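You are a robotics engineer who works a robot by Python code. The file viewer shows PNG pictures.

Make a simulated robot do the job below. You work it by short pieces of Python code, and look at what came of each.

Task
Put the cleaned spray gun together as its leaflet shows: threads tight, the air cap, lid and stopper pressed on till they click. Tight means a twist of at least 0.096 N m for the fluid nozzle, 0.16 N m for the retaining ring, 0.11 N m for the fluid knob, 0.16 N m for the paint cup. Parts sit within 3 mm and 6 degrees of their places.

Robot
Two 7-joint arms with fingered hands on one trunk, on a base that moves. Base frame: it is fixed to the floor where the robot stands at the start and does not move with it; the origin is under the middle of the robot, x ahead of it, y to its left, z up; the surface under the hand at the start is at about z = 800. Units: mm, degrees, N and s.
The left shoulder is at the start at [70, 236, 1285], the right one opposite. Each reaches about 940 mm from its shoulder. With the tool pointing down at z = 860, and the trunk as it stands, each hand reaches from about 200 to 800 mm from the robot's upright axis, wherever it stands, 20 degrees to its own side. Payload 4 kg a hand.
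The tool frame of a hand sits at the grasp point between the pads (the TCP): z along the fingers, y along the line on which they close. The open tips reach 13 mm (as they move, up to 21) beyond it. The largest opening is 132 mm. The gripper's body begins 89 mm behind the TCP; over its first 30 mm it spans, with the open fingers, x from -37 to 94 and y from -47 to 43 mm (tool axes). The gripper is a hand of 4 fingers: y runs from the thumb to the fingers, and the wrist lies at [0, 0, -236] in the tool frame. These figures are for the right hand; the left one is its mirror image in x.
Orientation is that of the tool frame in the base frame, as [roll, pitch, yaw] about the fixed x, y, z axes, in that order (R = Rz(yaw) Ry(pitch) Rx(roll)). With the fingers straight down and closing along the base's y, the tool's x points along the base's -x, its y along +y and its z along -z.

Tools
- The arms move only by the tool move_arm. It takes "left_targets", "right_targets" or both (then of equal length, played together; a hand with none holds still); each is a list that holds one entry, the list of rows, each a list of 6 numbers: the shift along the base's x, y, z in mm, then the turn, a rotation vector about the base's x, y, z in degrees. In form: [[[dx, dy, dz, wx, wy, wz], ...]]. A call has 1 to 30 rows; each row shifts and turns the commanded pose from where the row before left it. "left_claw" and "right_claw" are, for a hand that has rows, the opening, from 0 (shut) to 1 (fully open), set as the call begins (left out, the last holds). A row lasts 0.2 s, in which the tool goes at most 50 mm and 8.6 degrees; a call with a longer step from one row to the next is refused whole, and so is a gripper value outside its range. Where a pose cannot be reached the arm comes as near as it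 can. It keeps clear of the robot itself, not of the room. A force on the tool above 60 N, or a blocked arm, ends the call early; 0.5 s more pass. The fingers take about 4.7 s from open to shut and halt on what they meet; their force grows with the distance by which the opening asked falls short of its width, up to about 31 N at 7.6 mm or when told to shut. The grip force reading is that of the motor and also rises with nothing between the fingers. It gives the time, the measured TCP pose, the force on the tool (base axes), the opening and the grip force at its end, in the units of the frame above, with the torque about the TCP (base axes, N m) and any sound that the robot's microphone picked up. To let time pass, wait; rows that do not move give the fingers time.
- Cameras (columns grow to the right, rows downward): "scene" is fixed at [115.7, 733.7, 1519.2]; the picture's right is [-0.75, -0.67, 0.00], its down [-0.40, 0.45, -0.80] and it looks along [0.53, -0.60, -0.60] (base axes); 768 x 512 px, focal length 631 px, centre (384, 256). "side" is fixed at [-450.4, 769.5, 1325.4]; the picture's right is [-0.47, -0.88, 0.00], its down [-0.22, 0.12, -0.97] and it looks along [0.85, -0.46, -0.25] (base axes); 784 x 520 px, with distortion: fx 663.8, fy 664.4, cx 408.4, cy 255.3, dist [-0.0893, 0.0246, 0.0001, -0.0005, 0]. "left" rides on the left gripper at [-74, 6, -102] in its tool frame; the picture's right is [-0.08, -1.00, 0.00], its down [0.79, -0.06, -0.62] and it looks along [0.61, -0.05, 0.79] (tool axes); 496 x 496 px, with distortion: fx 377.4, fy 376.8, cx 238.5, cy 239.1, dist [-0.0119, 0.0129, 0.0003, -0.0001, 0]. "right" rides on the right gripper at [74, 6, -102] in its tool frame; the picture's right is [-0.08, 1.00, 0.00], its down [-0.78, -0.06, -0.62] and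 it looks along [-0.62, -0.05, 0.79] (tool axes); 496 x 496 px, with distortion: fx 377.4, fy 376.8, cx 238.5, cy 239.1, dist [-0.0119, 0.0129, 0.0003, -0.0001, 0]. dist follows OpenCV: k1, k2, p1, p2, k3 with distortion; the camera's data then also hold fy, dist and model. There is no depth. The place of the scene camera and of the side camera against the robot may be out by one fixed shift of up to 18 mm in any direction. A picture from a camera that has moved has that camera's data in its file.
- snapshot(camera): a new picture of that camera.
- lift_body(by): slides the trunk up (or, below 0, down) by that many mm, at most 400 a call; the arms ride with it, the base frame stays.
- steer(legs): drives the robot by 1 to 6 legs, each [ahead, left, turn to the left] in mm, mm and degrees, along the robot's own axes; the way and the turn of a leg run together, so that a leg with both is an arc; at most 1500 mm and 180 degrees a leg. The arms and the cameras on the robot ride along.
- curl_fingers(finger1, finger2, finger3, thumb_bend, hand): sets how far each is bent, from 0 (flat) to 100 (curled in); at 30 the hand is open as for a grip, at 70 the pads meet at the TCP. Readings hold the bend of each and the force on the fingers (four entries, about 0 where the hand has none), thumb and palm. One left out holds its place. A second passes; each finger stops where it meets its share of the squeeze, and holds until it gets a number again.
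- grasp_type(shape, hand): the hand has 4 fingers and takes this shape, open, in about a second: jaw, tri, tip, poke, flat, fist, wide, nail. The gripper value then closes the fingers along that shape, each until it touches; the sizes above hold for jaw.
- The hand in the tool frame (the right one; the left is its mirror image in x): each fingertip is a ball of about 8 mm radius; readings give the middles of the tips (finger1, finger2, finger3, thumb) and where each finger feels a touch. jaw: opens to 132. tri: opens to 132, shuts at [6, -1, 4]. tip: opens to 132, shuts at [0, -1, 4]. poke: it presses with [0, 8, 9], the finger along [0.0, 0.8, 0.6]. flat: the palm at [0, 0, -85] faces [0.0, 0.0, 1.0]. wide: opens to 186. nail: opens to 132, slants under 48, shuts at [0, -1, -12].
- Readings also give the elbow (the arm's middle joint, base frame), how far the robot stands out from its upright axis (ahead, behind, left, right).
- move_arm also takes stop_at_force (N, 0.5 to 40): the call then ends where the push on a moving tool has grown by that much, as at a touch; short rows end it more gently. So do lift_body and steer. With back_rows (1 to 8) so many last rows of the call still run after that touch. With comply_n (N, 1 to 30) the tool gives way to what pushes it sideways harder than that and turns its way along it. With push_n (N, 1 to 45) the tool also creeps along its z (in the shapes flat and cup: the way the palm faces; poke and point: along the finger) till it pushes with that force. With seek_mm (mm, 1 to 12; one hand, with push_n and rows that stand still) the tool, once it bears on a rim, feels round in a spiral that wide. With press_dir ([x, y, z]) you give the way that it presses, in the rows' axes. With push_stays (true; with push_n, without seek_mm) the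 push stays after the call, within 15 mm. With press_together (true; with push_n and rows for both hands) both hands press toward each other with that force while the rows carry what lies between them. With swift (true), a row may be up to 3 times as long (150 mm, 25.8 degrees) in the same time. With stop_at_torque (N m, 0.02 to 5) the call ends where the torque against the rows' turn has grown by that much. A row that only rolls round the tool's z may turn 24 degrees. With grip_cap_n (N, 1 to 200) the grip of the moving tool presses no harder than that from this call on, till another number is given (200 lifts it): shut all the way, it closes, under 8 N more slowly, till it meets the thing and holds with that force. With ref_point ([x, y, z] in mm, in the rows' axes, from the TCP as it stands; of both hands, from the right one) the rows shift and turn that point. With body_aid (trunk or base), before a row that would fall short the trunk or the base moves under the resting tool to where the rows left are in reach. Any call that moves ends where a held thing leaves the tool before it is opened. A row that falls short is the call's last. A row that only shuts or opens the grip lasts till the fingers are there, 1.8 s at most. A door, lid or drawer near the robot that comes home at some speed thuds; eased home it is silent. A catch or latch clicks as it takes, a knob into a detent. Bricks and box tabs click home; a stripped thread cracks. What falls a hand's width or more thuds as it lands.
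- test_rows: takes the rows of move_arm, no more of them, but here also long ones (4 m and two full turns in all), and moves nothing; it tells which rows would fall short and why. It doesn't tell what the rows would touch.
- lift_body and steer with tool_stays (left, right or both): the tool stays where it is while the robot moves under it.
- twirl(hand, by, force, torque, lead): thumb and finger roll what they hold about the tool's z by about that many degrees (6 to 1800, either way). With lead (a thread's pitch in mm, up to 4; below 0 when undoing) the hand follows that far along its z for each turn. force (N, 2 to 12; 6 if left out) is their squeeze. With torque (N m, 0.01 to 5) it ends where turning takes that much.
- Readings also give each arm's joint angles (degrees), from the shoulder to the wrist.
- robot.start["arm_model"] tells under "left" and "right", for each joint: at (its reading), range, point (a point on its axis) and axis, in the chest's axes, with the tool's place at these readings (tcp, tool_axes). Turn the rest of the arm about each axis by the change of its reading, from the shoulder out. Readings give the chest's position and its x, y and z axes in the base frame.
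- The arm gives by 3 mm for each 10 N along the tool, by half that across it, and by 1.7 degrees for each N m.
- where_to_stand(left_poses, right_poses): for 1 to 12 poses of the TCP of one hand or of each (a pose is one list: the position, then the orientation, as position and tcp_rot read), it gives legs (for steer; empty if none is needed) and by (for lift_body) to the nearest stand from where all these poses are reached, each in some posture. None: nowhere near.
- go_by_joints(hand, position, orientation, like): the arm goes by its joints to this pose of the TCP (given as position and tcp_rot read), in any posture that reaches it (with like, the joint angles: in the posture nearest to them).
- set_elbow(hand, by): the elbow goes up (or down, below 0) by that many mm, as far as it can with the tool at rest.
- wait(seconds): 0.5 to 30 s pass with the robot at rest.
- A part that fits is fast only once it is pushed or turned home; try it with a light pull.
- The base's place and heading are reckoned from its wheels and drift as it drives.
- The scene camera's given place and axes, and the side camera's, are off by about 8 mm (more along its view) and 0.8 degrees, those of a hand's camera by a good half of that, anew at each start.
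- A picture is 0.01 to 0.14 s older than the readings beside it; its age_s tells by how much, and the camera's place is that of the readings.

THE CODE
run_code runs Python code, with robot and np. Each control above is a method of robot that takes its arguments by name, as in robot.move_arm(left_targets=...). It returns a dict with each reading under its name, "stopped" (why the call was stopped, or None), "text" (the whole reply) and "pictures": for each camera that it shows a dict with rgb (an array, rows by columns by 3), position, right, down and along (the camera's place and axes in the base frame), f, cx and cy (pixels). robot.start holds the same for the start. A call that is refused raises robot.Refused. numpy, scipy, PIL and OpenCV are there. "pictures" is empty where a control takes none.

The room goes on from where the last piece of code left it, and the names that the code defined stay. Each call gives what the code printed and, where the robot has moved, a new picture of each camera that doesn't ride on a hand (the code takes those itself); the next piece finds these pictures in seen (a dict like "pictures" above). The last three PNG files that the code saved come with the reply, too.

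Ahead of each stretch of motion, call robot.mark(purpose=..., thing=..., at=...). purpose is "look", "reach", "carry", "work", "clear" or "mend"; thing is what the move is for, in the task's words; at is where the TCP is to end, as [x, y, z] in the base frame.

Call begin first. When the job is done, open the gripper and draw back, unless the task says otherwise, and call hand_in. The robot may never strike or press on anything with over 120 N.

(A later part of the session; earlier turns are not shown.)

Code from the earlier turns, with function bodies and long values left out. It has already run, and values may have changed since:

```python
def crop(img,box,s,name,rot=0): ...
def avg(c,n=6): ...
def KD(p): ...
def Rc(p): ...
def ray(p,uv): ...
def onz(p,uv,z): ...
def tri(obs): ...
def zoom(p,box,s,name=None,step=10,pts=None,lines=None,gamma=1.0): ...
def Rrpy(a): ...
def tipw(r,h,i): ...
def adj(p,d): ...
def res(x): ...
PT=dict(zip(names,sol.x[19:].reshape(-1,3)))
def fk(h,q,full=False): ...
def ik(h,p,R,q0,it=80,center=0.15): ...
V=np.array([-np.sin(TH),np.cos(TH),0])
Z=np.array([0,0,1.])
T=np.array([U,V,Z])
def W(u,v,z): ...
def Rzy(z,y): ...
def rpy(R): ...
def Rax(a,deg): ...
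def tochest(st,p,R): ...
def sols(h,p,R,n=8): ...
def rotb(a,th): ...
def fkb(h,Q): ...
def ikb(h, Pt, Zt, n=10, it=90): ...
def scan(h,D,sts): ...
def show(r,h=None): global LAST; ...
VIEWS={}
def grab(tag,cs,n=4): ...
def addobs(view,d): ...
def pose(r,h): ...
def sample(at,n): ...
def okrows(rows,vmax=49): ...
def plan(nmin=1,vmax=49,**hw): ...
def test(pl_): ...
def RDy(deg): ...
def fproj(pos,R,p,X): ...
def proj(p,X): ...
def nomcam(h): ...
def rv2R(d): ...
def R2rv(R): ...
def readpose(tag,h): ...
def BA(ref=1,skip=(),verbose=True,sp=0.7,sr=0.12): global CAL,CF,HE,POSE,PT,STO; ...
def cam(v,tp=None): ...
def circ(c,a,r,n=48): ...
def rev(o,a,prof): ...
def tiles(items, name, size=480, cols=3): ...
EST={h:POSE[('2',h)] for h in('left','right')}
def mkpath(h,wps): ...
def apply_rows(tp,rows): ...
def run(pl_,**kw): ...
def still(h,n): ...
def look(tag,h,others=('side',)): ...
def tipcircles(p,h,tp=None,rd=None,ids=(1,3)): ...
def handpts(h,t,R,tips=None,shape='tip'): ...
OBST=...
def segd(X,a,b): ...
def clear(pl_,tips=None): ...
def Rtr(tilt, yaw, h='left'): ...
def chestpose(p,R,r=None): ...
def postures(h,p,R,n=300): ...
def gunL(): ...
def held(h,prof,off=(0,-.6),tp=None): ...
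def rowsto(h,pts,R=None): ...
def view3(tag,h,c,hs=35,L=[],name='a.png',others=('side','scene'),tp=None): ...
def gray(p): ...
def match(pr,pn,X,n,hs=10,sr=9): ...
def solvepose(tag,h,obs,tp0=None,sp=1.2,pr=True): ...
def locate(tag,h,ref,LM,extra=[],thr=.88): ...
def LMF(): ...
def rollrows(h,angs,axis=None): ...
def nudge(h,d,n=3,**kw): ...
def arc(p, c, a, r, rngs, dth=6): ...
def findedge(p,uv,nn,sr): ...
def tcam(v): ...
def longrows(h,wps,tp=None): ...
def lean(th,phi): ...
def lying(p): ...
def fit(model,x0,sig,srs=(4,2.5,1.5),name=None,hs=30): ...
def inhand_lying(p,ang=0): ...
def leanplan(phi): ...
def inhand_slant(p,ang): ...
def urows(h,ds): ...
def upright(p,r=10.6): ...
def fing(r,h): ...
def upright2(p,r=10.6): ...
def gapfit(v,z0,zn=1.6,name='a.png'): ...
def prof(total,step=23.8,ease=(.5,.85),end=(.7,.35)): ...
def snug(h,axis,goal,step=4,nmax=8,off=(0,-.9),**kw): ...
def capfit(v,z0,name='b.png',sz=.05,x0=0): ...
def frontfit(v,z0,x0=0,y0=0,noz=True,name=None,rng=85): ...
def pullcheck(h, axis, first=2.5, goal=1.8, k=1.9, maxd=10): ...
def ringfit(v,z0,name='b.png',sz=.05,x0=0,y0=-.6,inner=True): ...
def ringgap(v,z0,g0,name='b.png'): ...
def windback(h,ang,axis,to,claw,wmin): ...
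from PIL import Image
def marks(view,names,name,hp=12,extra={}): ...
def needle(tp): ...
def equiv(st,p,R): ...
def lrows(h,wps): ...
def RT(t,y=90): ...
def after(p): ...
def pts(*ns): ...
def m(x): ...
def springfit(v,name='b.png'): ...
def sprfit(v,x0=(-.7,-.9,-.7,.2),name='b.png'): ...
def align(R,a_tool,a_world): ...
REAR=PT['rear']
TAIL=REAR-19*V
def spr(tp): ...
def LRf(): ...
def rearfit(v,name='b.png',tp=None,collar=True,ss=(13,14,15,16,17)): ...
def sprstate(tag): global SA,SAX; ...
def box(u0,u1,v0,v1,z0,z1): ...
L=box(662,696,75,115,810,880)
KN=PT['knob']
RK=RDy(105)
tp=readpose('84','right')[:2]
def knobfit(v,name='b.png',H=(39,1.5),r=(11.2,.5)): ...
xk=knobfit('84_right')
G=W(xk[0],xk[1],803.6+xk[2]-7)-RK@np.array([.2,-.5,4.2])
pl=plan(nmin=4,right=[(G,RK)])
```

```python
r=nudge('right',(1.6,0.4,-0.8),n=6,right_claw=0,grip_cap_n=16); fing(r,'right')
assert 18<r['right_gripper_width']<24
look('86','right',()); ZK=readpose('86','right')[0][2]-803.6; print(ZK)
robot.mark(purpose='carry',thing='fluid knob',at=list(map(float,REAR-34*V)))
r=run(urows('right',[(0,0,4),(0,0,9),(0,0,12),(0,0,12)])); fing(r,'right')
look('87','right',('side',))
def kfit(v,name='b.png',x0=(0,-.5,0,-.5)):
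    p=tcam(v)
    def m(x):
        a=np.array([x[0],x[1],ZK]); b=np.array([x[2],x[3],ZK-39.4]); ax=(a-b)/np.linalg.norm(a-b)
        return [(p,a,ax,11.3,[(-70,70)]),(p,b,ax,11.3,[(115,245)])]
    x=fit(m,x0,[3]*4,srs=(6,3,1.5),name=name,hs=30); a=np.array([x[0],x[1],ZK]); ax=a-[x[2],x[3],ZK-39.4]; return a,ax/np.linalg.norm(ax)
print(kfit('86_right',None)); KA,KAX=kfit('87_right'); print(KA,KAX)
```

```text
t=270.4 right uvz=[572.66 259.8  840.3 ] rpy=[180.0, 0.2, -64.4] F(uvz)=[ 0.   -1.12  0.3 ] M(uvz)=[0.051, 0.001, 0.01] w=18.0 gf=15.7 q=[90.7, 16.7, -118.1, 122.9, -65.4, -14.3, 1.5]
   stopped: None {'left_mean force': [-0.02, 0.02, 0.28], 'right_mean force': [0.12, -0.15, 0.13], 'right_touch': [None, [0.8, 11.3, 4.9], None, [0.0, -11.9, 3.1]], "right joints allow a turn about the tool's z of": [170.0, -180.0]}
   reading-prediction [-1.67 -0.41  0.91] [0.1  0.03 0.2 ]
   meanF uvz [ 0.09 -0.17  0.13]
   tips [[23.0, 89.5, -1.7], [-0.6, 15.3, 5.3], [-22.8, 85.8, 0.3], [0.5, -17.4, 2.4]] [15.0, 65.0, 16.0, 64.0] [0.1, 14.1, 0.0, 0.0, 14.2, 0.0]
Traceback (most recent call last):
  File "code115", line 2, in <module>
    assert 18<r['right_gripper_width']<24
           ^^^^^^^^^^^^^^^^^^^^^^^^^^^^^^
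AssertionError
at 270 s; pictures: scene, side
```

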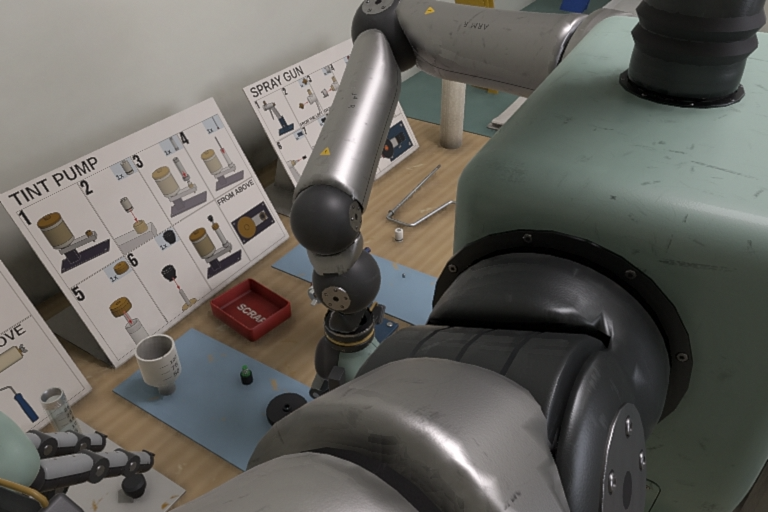

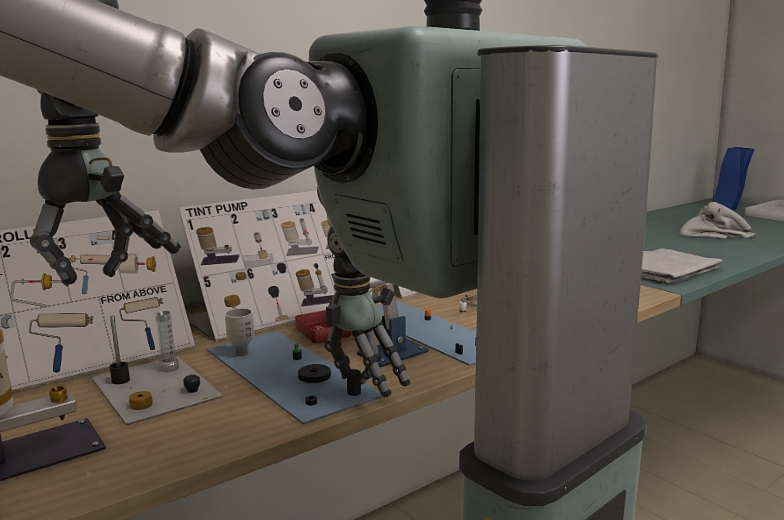

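```python
look('86','right',()); ZK=readpose('86','right')[0][2]-803.6; print(ZK)
robot.mark(purpose='carry',thing='fluid knob',at=list(map(float,REAR-34*V)))
r=run(urows('right',[(0,0,4),(0,0,9),(0,0,12),(0,0,12)])); fing(r,'right')
look('87','right',('side',))
def kfit(v,name='b.png',x0=(0,-.5,0,-.5)):
    p=tcam(v)
    def m(x):
        a=np.array([x[0],x[1],ZK]); b=np.array([x[2],x[3],ZK-39.4]); ax=(a-b)/np.linalg.norm(a-b)
        return [(p,a,ax,11.3,[(-70,70)]),(p,b,ax,11.3,[(115,245)])]
    x=fit(m,x0,[3]*4,srs=(6,3,1.5),name=name,hs=30); a=np.array([x[0],x[1],ZK]); ax=a-[x[2],x[3],ZK-39.4]; return a,ax/np.linalg.norm(ax)
print(kfit('86_right',None)); KA,KAX=kfit('87_right'); print(KA,KAX)
```

```text
look 86 read [572.83 259.41 839.76] est [574.16 260.16 839.48]
36.15764024780242
t=271.7 right uvz=[571.32 256.89 877.7 ] rpy=[180.0, 0.2, -64.4] F(uvz)=[0.12 0.08 0.1 ] M(uvz)=[0.033, 0.014, 0.02] w=18.0 gf=16.8 q=[94.9, 18.1, -114.6, 127.2, -68.2, -10.1, 4.8]
   stopped: None {'right_touch': [None, [0.5, 11.2, 4.8], None, [0.7, -12.0, 2.8]], "right joints allow a turn about the tool's z of": [170.0, -180.0]}
   reading-prediction [-2.84 -3.28  1.22] [0.05 0.01 0.1 ]
   tips [[22.9, 78.5, 2.9], [-0.6, 15.3, 5.3], [-23.7, 87.5, -1.1], [0.5, -17.4, 2.4]] [25.0, 65.0, 15.0, 64.0] [0.1, 14.2, 0.1, 0.0, 14.1, 0.0]
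   look 87 read [571.76 257.33 878.2 ] est [571.32 256.89 877.7 ]
fit [-0.45 -1.78 -1.31 -0.04] sd [0.14 0.22 0.17 0.22] rms 0.28 [24, 22]
(array([-0.45, -1.78, 36.16]), array([ 0.02, -0.04,  1.  ]))
fit [-0.44 -1.79 -1.28 -0.07] sd [0.14 0.22 0.17 0.22] rms 0.28 [24, 22]
[-0.44 -1.79 36.16] [ 0.02 -0.04  1.  ]
at 272 s; pictures: scene, side, b.png
```

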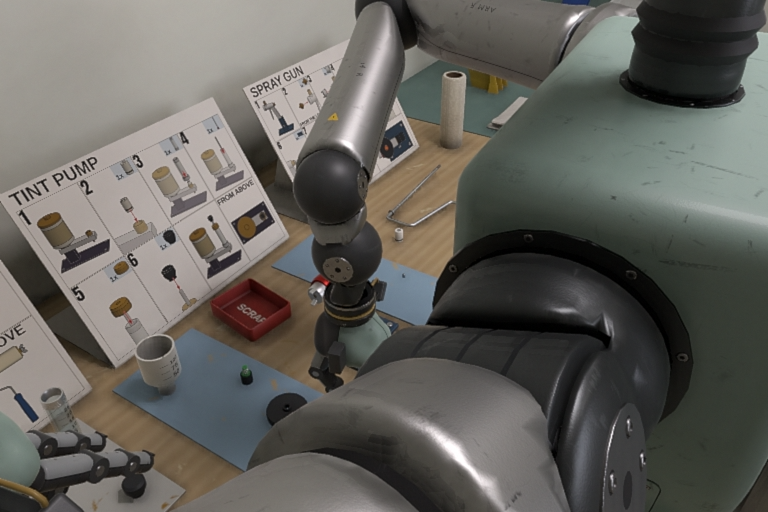

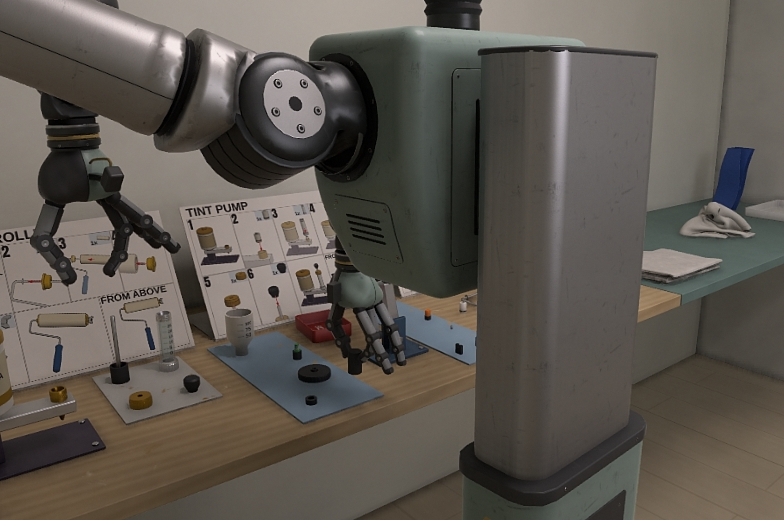

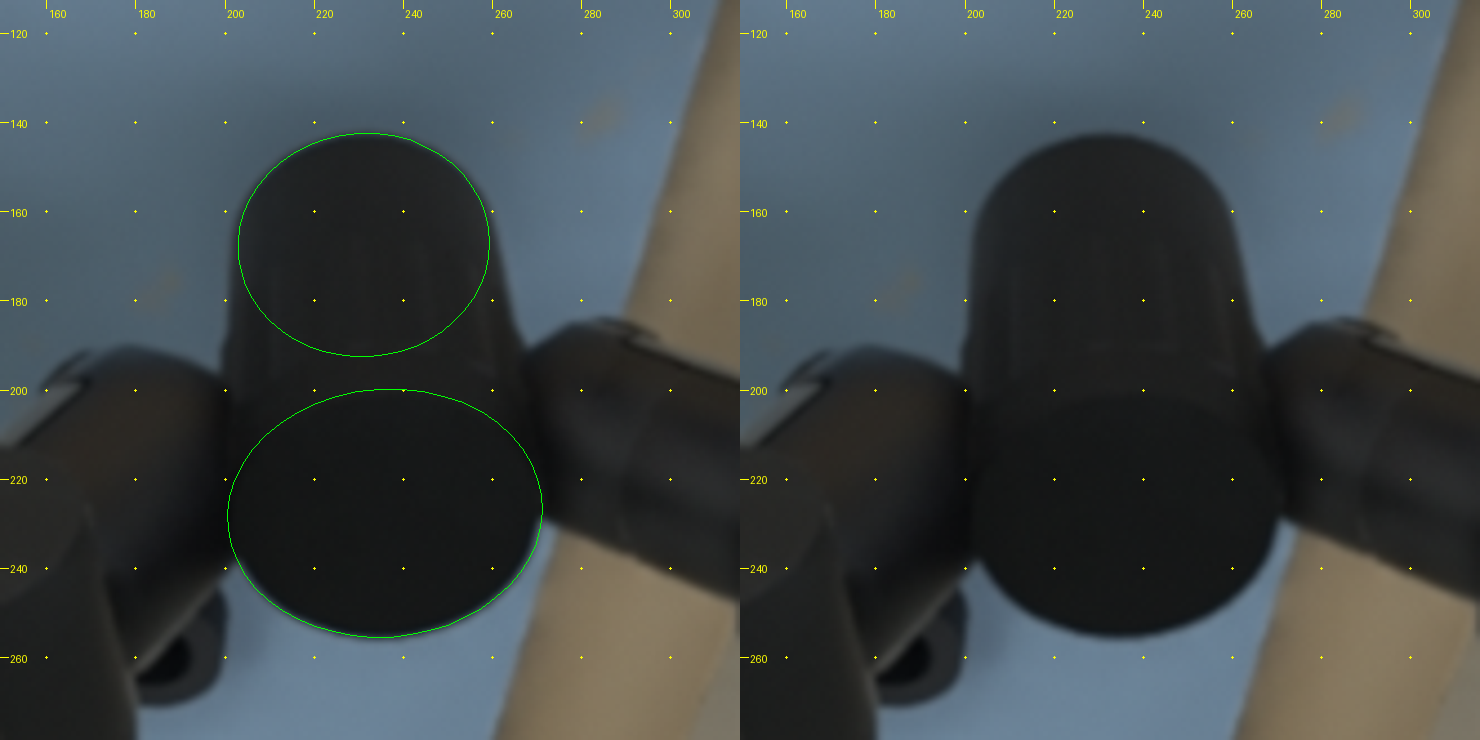

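```python
EST['right']=(W(573.0,259.3,877.0),EST['right'][1]); OBST.pop('knob',None)
R1=align(RT(90,235),KAX,V); P1=TAIL-10*V-R1@KA; print(T@P1)
pl=plan(right=[(W(565,215,925),RT(15,118)),(W(568,90,965),RT(50,165)),(W(630,8,965),RT(80,218)),(P1+W(-8,-14,0),RT(88,232)),(P1,R1)]); test(pl); clear(pl)
clear(pl,tips=[[0,0,28]]*4)
pl2={'right_targets':[[list(map(float,w)) for w in lrows('right',[(W(565,215,925),RT(15,118)),(W(568,90,965),RT(50,165)),(W(630,8,965),RT(80,218)),(P1,R1),(P1+33*V,RT(90,235))]+[(P1+33*V,RT(90,235-a)) for a in range(40,401,40)])['right_targets'][0]]]}; test(pl2)
```

```text
[680.02  21.52 960.77]
rows 21 right hand would fall short: row 5, 6, 7 (row 5: joint 4 at its end (1 is at the shoulder); short by 18.0 mm and 7.0 degrees; another posture of the arm reaches the last pose; with body_aid the robot looks for a place from which the rows are in reach)
right fingertips at the last pose, as now bent (base frame): [[742.0, 154.0, 934.0], [678.0, 147.0, 951.0], [725.0, 146.0, 891.0], [651.0, 142.0, 971.0]]
right clearance {'tail': (30, 20)}
right clearance {'barrel': (27, 20), 'grip': (42, 20), 'tail': (4, 20), 'table': (42, 0)}
rows 15 right hand would fall short: row 2, 4, 5, 6, 7, 8, 9, 10, 11, 12, 13, 14, 15 (row 2: joint 4 at its end (1 is at the shoulder); short by 105.0 mm and 46.0 degrees; another posture of the arm reaches the last pose; with body_aid the robot looks for a place from which the rows are in reach)
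right fingertips at the last pose, as now bent (base frame): [[701.0, 184.0, 890.0], [663.0, 179.0, 945.0], [661.0, 172.0, 869.0], [655.0, 175.0, 978.0]]
at 272 s; pictures: scene, side
```

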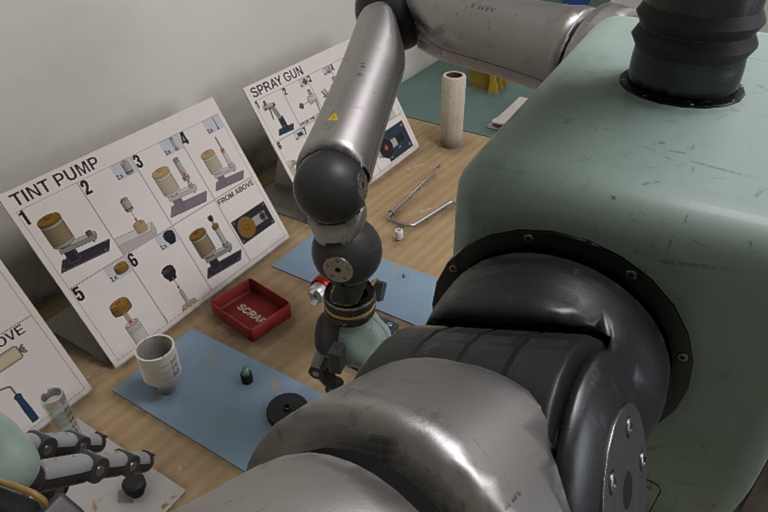

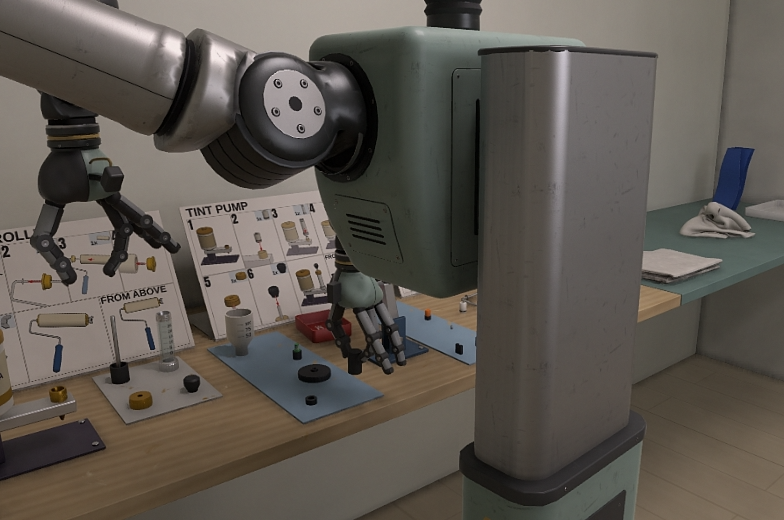

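```python
R1=align(RT(90,228),KAX,V); P1=TAIL-11*V-R1@KA
wps=[(W(582,205,900),RT(18,112)),(W(590,95,925),RT(52,150)),(W(635,8,950),RT(81,208)),(P1+W(-8,-14,-2),RT(88,224)),(P1,R1)]
pl=plan(right=wps); test(pl); clear(pl)
clear(pl,tips=[[0,0,28]]*4)
pl2={'right_targets':[pl['right_targets'][0]+[list(map(float,np.r_[33*V,R2rv(RT(90,228)@R1.T)]))]+rollrows('right',[48]*8,V)['right_targets'][0]]}; test(pl2)
```

```text
rows 20 every row is in reach
right fingertips at the last pose, as now bent (base frame): [[739.0, 153.0, 924.0], [677.0, 146.0, 949.0], [716.0, 143.0, 884.0], [653.0, 141.0, 972.0]]
right clearance {'barrel': (32, 4), 'inlet': (39, 5), 'grip': (35, 6), 'nozzle': (27, 3), 'tail': (31, 19), 'table': (44, 13)}
right clearance {'barrel': (28, 19), 'inlet': (43, 3), 'grip': (43, 19), 'nozzle': (43, 2), 'tail': (5, 19), 'table': (40, 0)}
rows 29 every row is in reach
right fingertips at the last pose, as now bent (base frame): [[712.0, 185.0, 897.0], [666.0, 178.0, 946.0], [675.0, 174.0, 870.0], [653.0, 174.0, 977.0]]
at 272 s; pictures: scene, side
```

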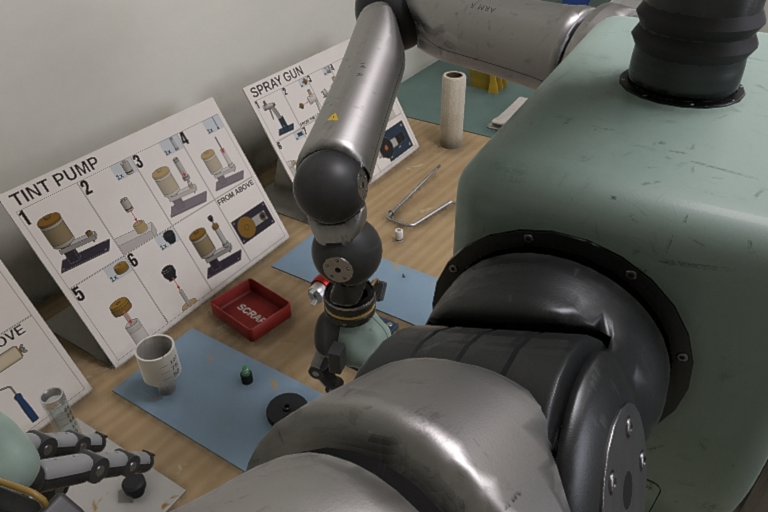

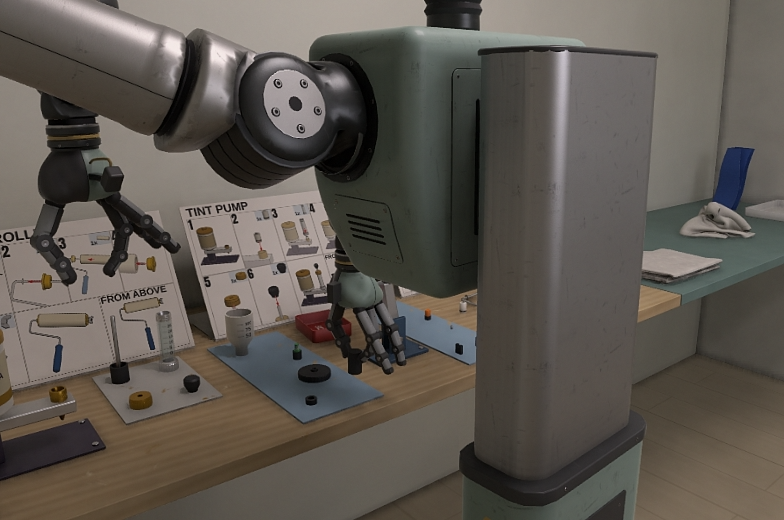

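```python
r=run(pl); fing(r,'right')
look('88','right',('scene',))
tp=readpose('88','right')[:2]
KA,KAX=kfit('88_right',None,(-.4,-1.8,-1.3,0))
def knb(tp): return rev(tp[0]+tp[1]@KA,-tp[1]@KAX,[(0,11.3),(0,8.5),(39.4,11.3)])
view3('88','right',TAIL,32,knb(tp)+LRf(),'a.png',others=('scene',))
Image.fromarray(VIEWS['88_right']['rgb']).resize((992,992),Image.LANCZOS).save('b.png')
```

```text
t=276.7 right uvz=[683.09  21.98 959.  ] rpy=[-93.7, -47.7, 12.0] F(uvz)=[ 0.01 -0.51  0.9 ] M(uvz)=[0.015, 0.028, -0.01] w=18.0 gf=15.9 q=[60.8, 76.1, -112.3, 85.7, 29.2, 74.3, -159.9]
   stopped: None {'right_touch': [None, [0.0, 10.4, 4.7], None, [0.2, -11.5, 3.1]], "right joints allow a turn about the tool's z of": [360.0, -50.0]}
   reading-prediction [ 2.97  1.47 -1.66] [0.09 0.26 0.1 ]
   tips [[22.9, 77.5, 3.9], [-0.6, 15.3, 5.3], [-23.5, 88.5, -0.6], [0.5, -17.4, 2.4]] [27.0, 65.0, 15.0, 64.0] [0.1, 14.5, 0.1, 0.1, 14.4, 0.0]
   look 88 read [683.04  21.25 958.87] est [683.09  21.98 959.  ]
fit [-0.56 -1.79 -1.38 -0.06] sd [0.15 0.2  0.17 0.22] rms 0.26 [22, 22]
at 277 s; pictures: scene, side, a.png, b.png
```

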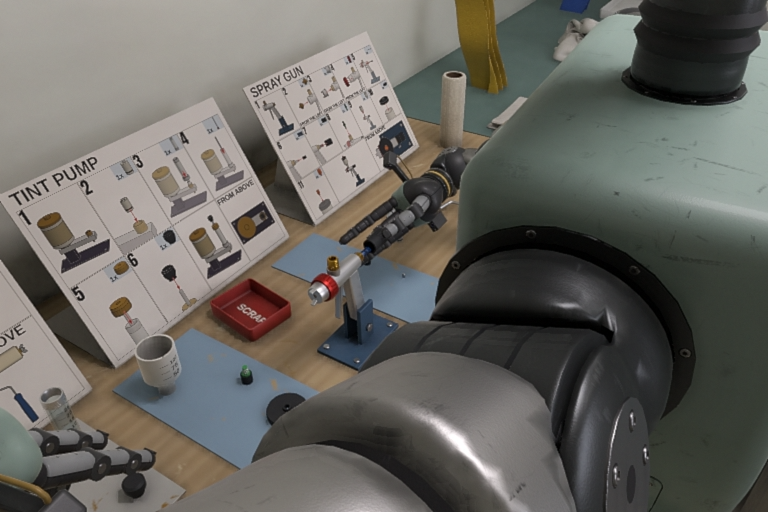

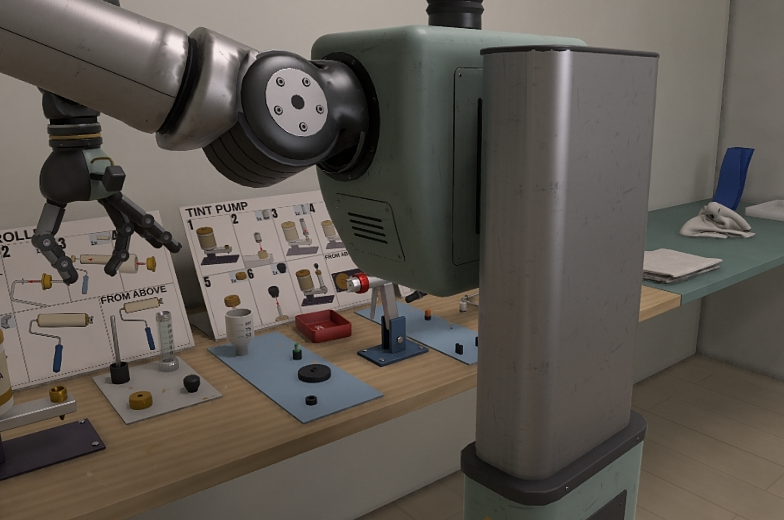

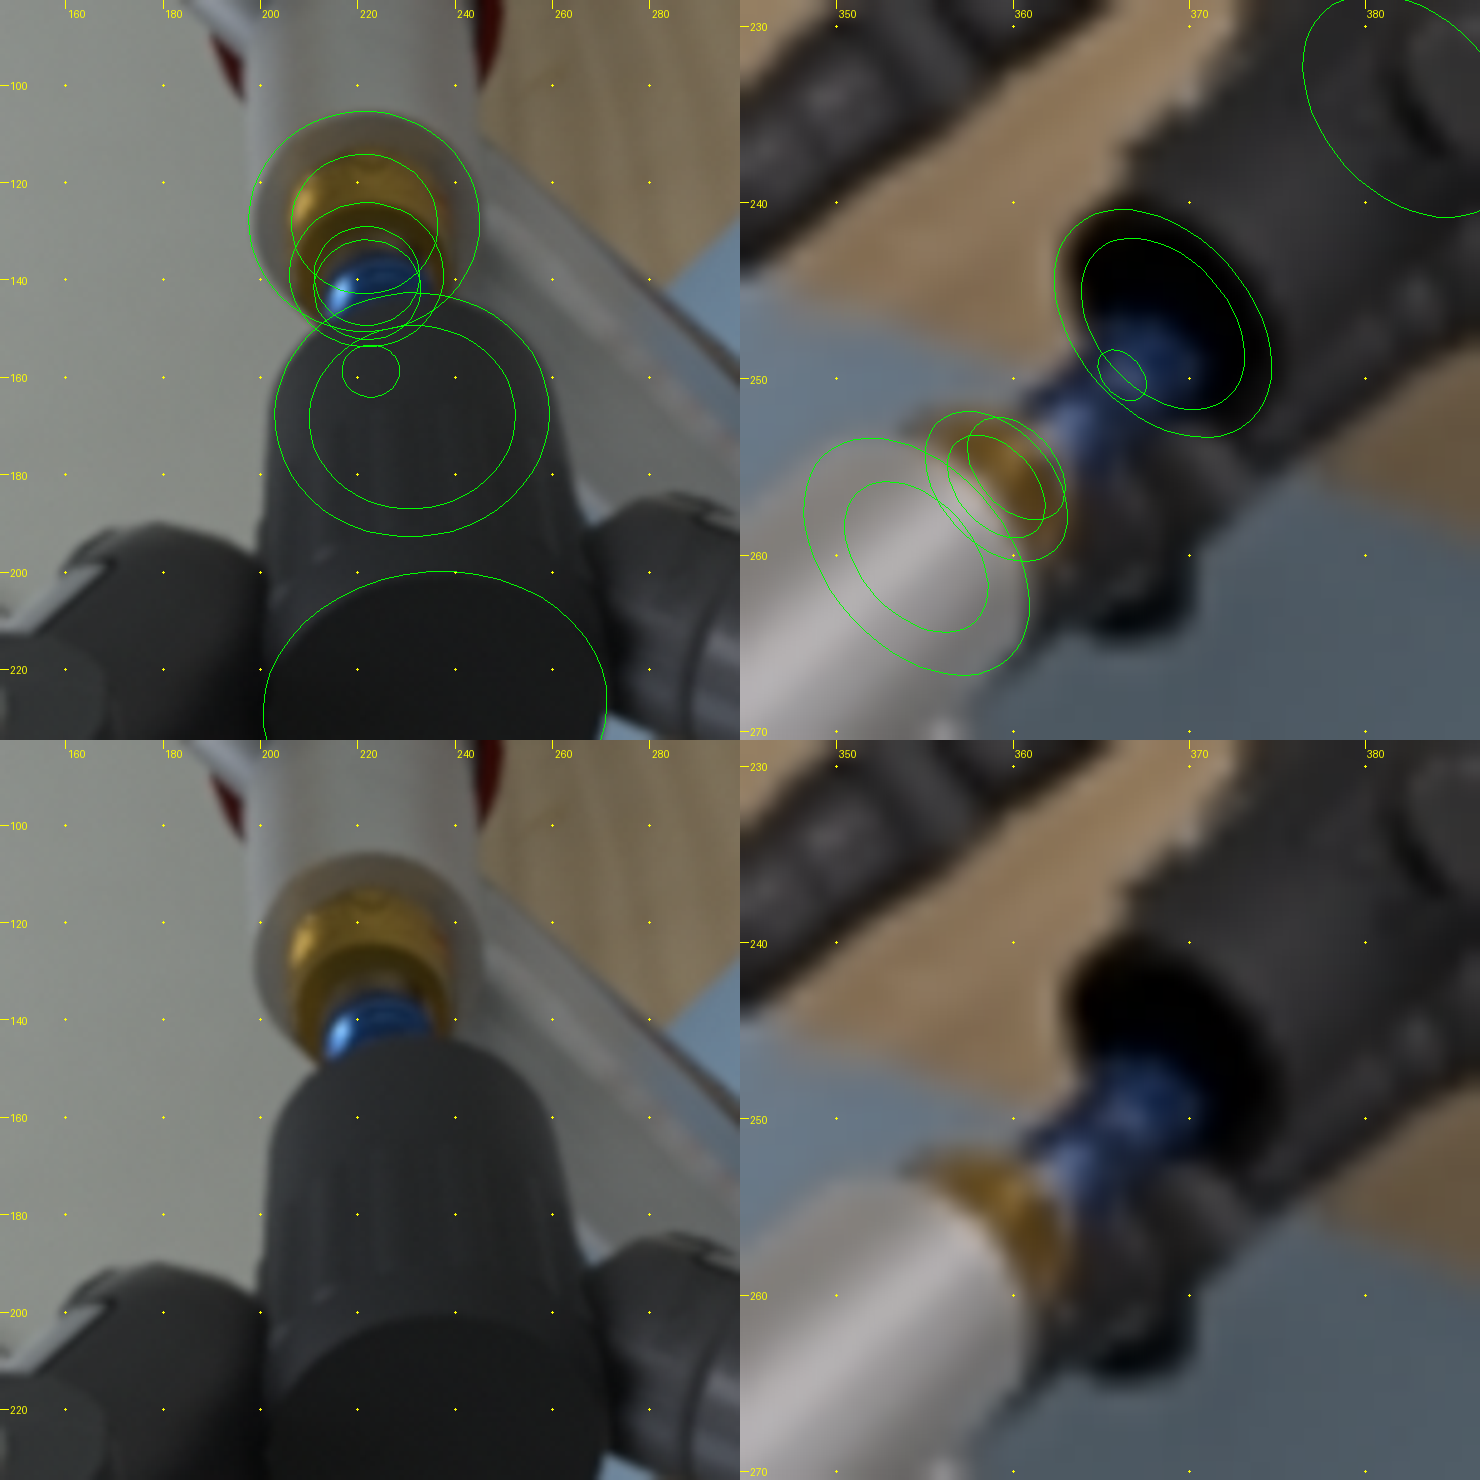

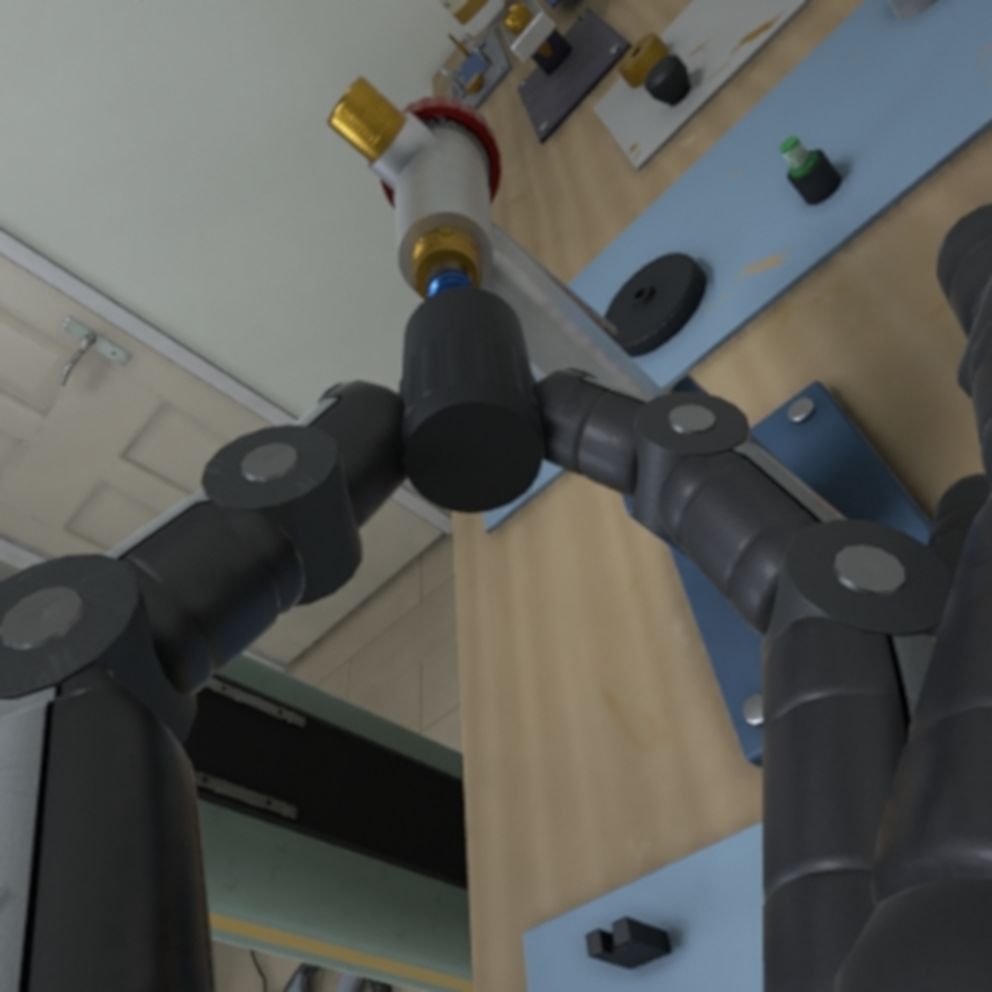

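```python
def barrelfit(v,name='b.png',brass=True):
    p=cam(v); o0=T@REAR
    def m(x):
        o=W(*x[:3]); L=[(p,o+11.8*V,V,11.5,[(-85,85)])]+[(p,o+s*V,V,11.6,[(-90,-90),(90,90)]) for s in (14,16,18)]
        if brass: L+=[(p,o+11.8*V,V,7.75,[(-55,55)])]
        return L
    return fit(m,list(o0),[2,.7,2],srs=(4,2.5,1.5),name=name,hs=26)
def knobstate(tag,brass=True):
    global KA,KAX
    tp=readpose(tag,'right')[:2]; x=barrelfit(tag+'_right',brass=brass)
    KA,KAX=kfit(tag+'_right','c.png',(KA[0],KA[1],-1.3,0))
    d=T@(W(*x)-(tp[0]+tp[1]@KA)); print('brass - knob mouth',d,'axis',T@tp[1]@KAX); return d
d=knobstate('88')
robot.mark(purpose='work',thing='fluid knob',at=list(map(float,REAR-27*V)))
c=d*0.85; L_=d[1]-4
r=run(urows('right',[(c[0]*.55,.08*L_,c[2]*.55),(c[0]*.45,.15*L_,c[2]*.45),(0,.19*L_,0),(0,.19*L_,0),(0,.19*L_,0),(0,.13*L_,0),(0,.07*L_,0)]),stop_at_force=3)
look('89','right',('scene',)); d=knobstate('89')
```

```text
fit [679.39  86.81 959.51] sd [0.2  0.66 0.2 ] rms 0.28 [29, 2, 2, 2, 19]
fit [-0.56 -1.79 -1.38 -0.06] sd [0.15 0.2  0.17 0.22] rms 0.26 [22, 22]
brass - knob mouth [-2.56 29.38  1.45] axis [-0.  1.  0.]
t=278.4 right uvz=[678.02  44.64 961.5 ] rpy=[-93.8, -47.7, 12.0] F(uvz)=[-0.5  0.6 -0.4] M(uvz)=[-0.013, -0.018, 0.04] w=18.0 gf=15.6 q=[64.8, 76.2, -116.0, 90.1, 25.5, 70.4, -163.5]
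   stopped: None {'right_touch': [None, [0.3, 11.2, 5.3], None, [0.0, -11.9, 2.7]], "right joints allow a turn about the tool's z of": [360.0, -30.0]}
   reading-prediction [-2.89 -2.73  1.27] [-0.07 -0.   -0.07]
   look 89 read [678.59  44.17 961.59] est [678.02  44.64 961.5 ]
fit [678.42  86.72 959.75] sd [0.2  0.65 0.22] rms 0.3 [29, 2, 2, 2, 19]
fit [-0.72 -1.82 -1.29  0.06] sd [0.15 0.24 0.17 0.22] rms 0.31 [24, 22]
brass - knob mouth [ 1.02  6.37 -0.93] axis [-0.01  1.   -0.  ]
at 278 s; pictures: scene, side, b.png, c.png
```

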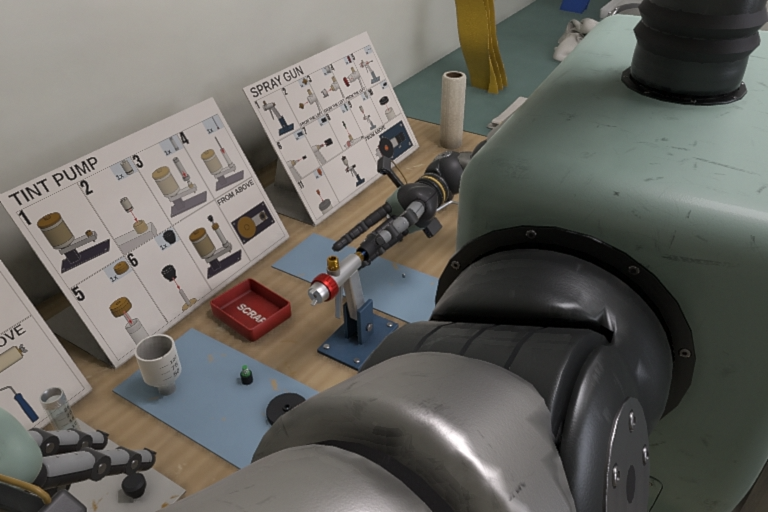

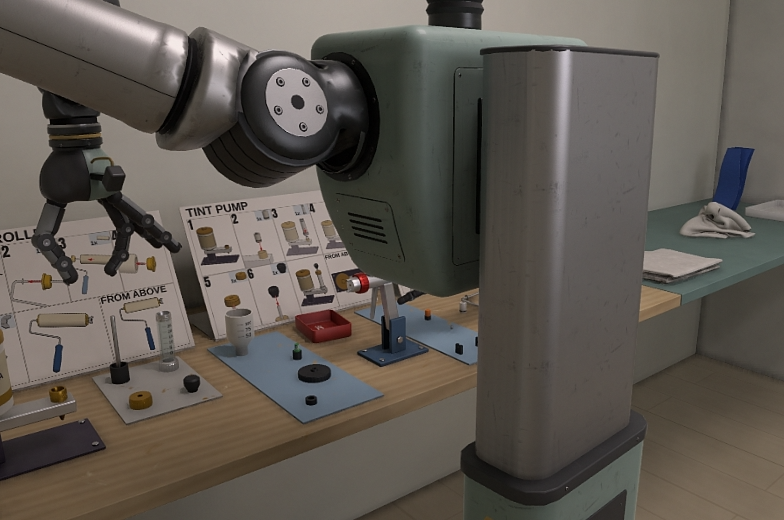

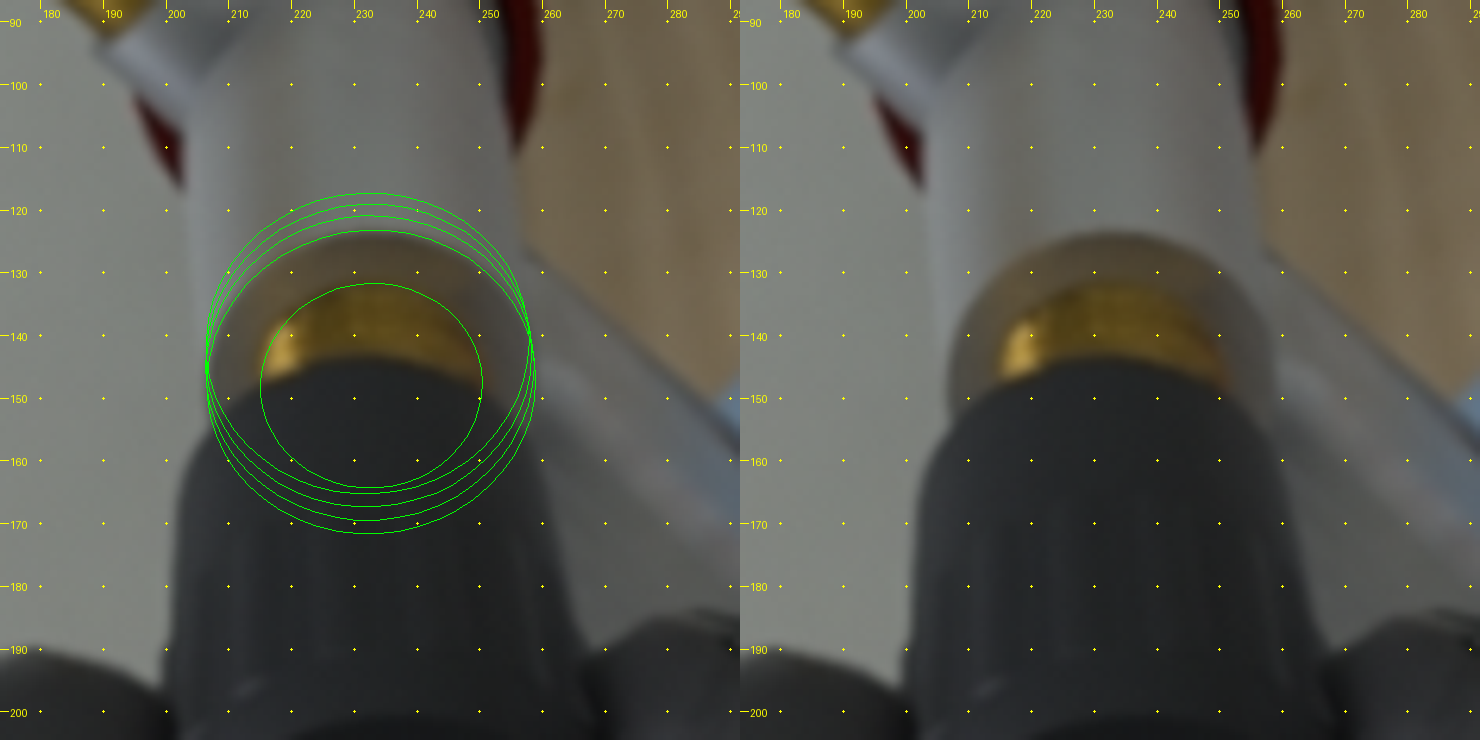

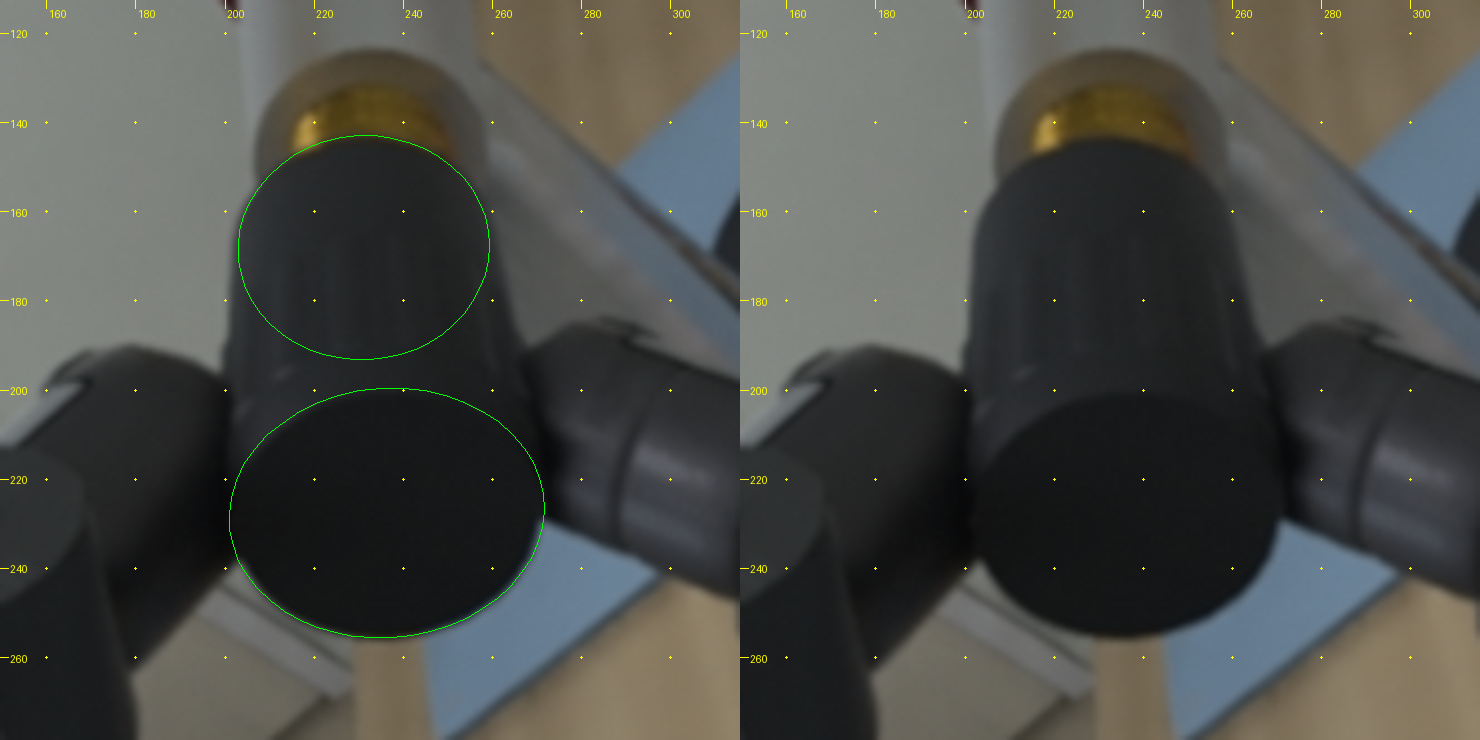

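```python
r=run(urows('right',[(.8,1,-.7),(.4,1.5,-.3),(0,1.3,0)]+[(0,1.1,0)]*11),stop_at_force=3)
look('90','right',('scene',)); d=knobstate('90',brass=False)
```

```text
t=281.8 right uvz=[680.88  57.13 959.1 ] rpy=[-93.8, -47.7, 11.9] F(uvz)=[ 0.32 -0.46  0.  ] M(uvz)=[0.006, -0.021, 0.0] w=18.2 gf=15.8 q=[65.4, 75.6, -116.6, 91.4, 24.5, 68.6, -164.5]
   stopped: stopped in row 14 (right hand): the force on the tool changed by as much as was asked; the commanded pose now lies on the row's line, as far along as the tool got {'right_touch': [None, [0.2, 10.7, 5.2], None, [0.2, -11.9, 2.7]], "right joints allow a turn about the tool's z of": [360.0, -30.0], 'stopped in row 14 (right hand)': "the force on the tool changed by as much as was asked; the commanded pose now lies on the row's line, as far along as the tool got"}
   reading-prediction [ 1.66 -3.41 -1.4 ] [ 0.   0.  -0.1]
   look 90 read [680.15  56.99 960.52] est [680.88  57.13 959.1 ]
fit [678.93  86.67 959.64] sd [0.22 0.65 0.23] rms 0.18 [29, 2, 2, 2]
fit [ 2.21 -1.82 -2.23 -0.04] sd [0.15 0.22 0.2  0.31] rms 0.34 [24, 22]
brass - knob mouth [-2.02 -6.56 -2.13] axis [0.06 1.   0.07]
at 282 s; pictures: scene, side, b.png, c.png
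```

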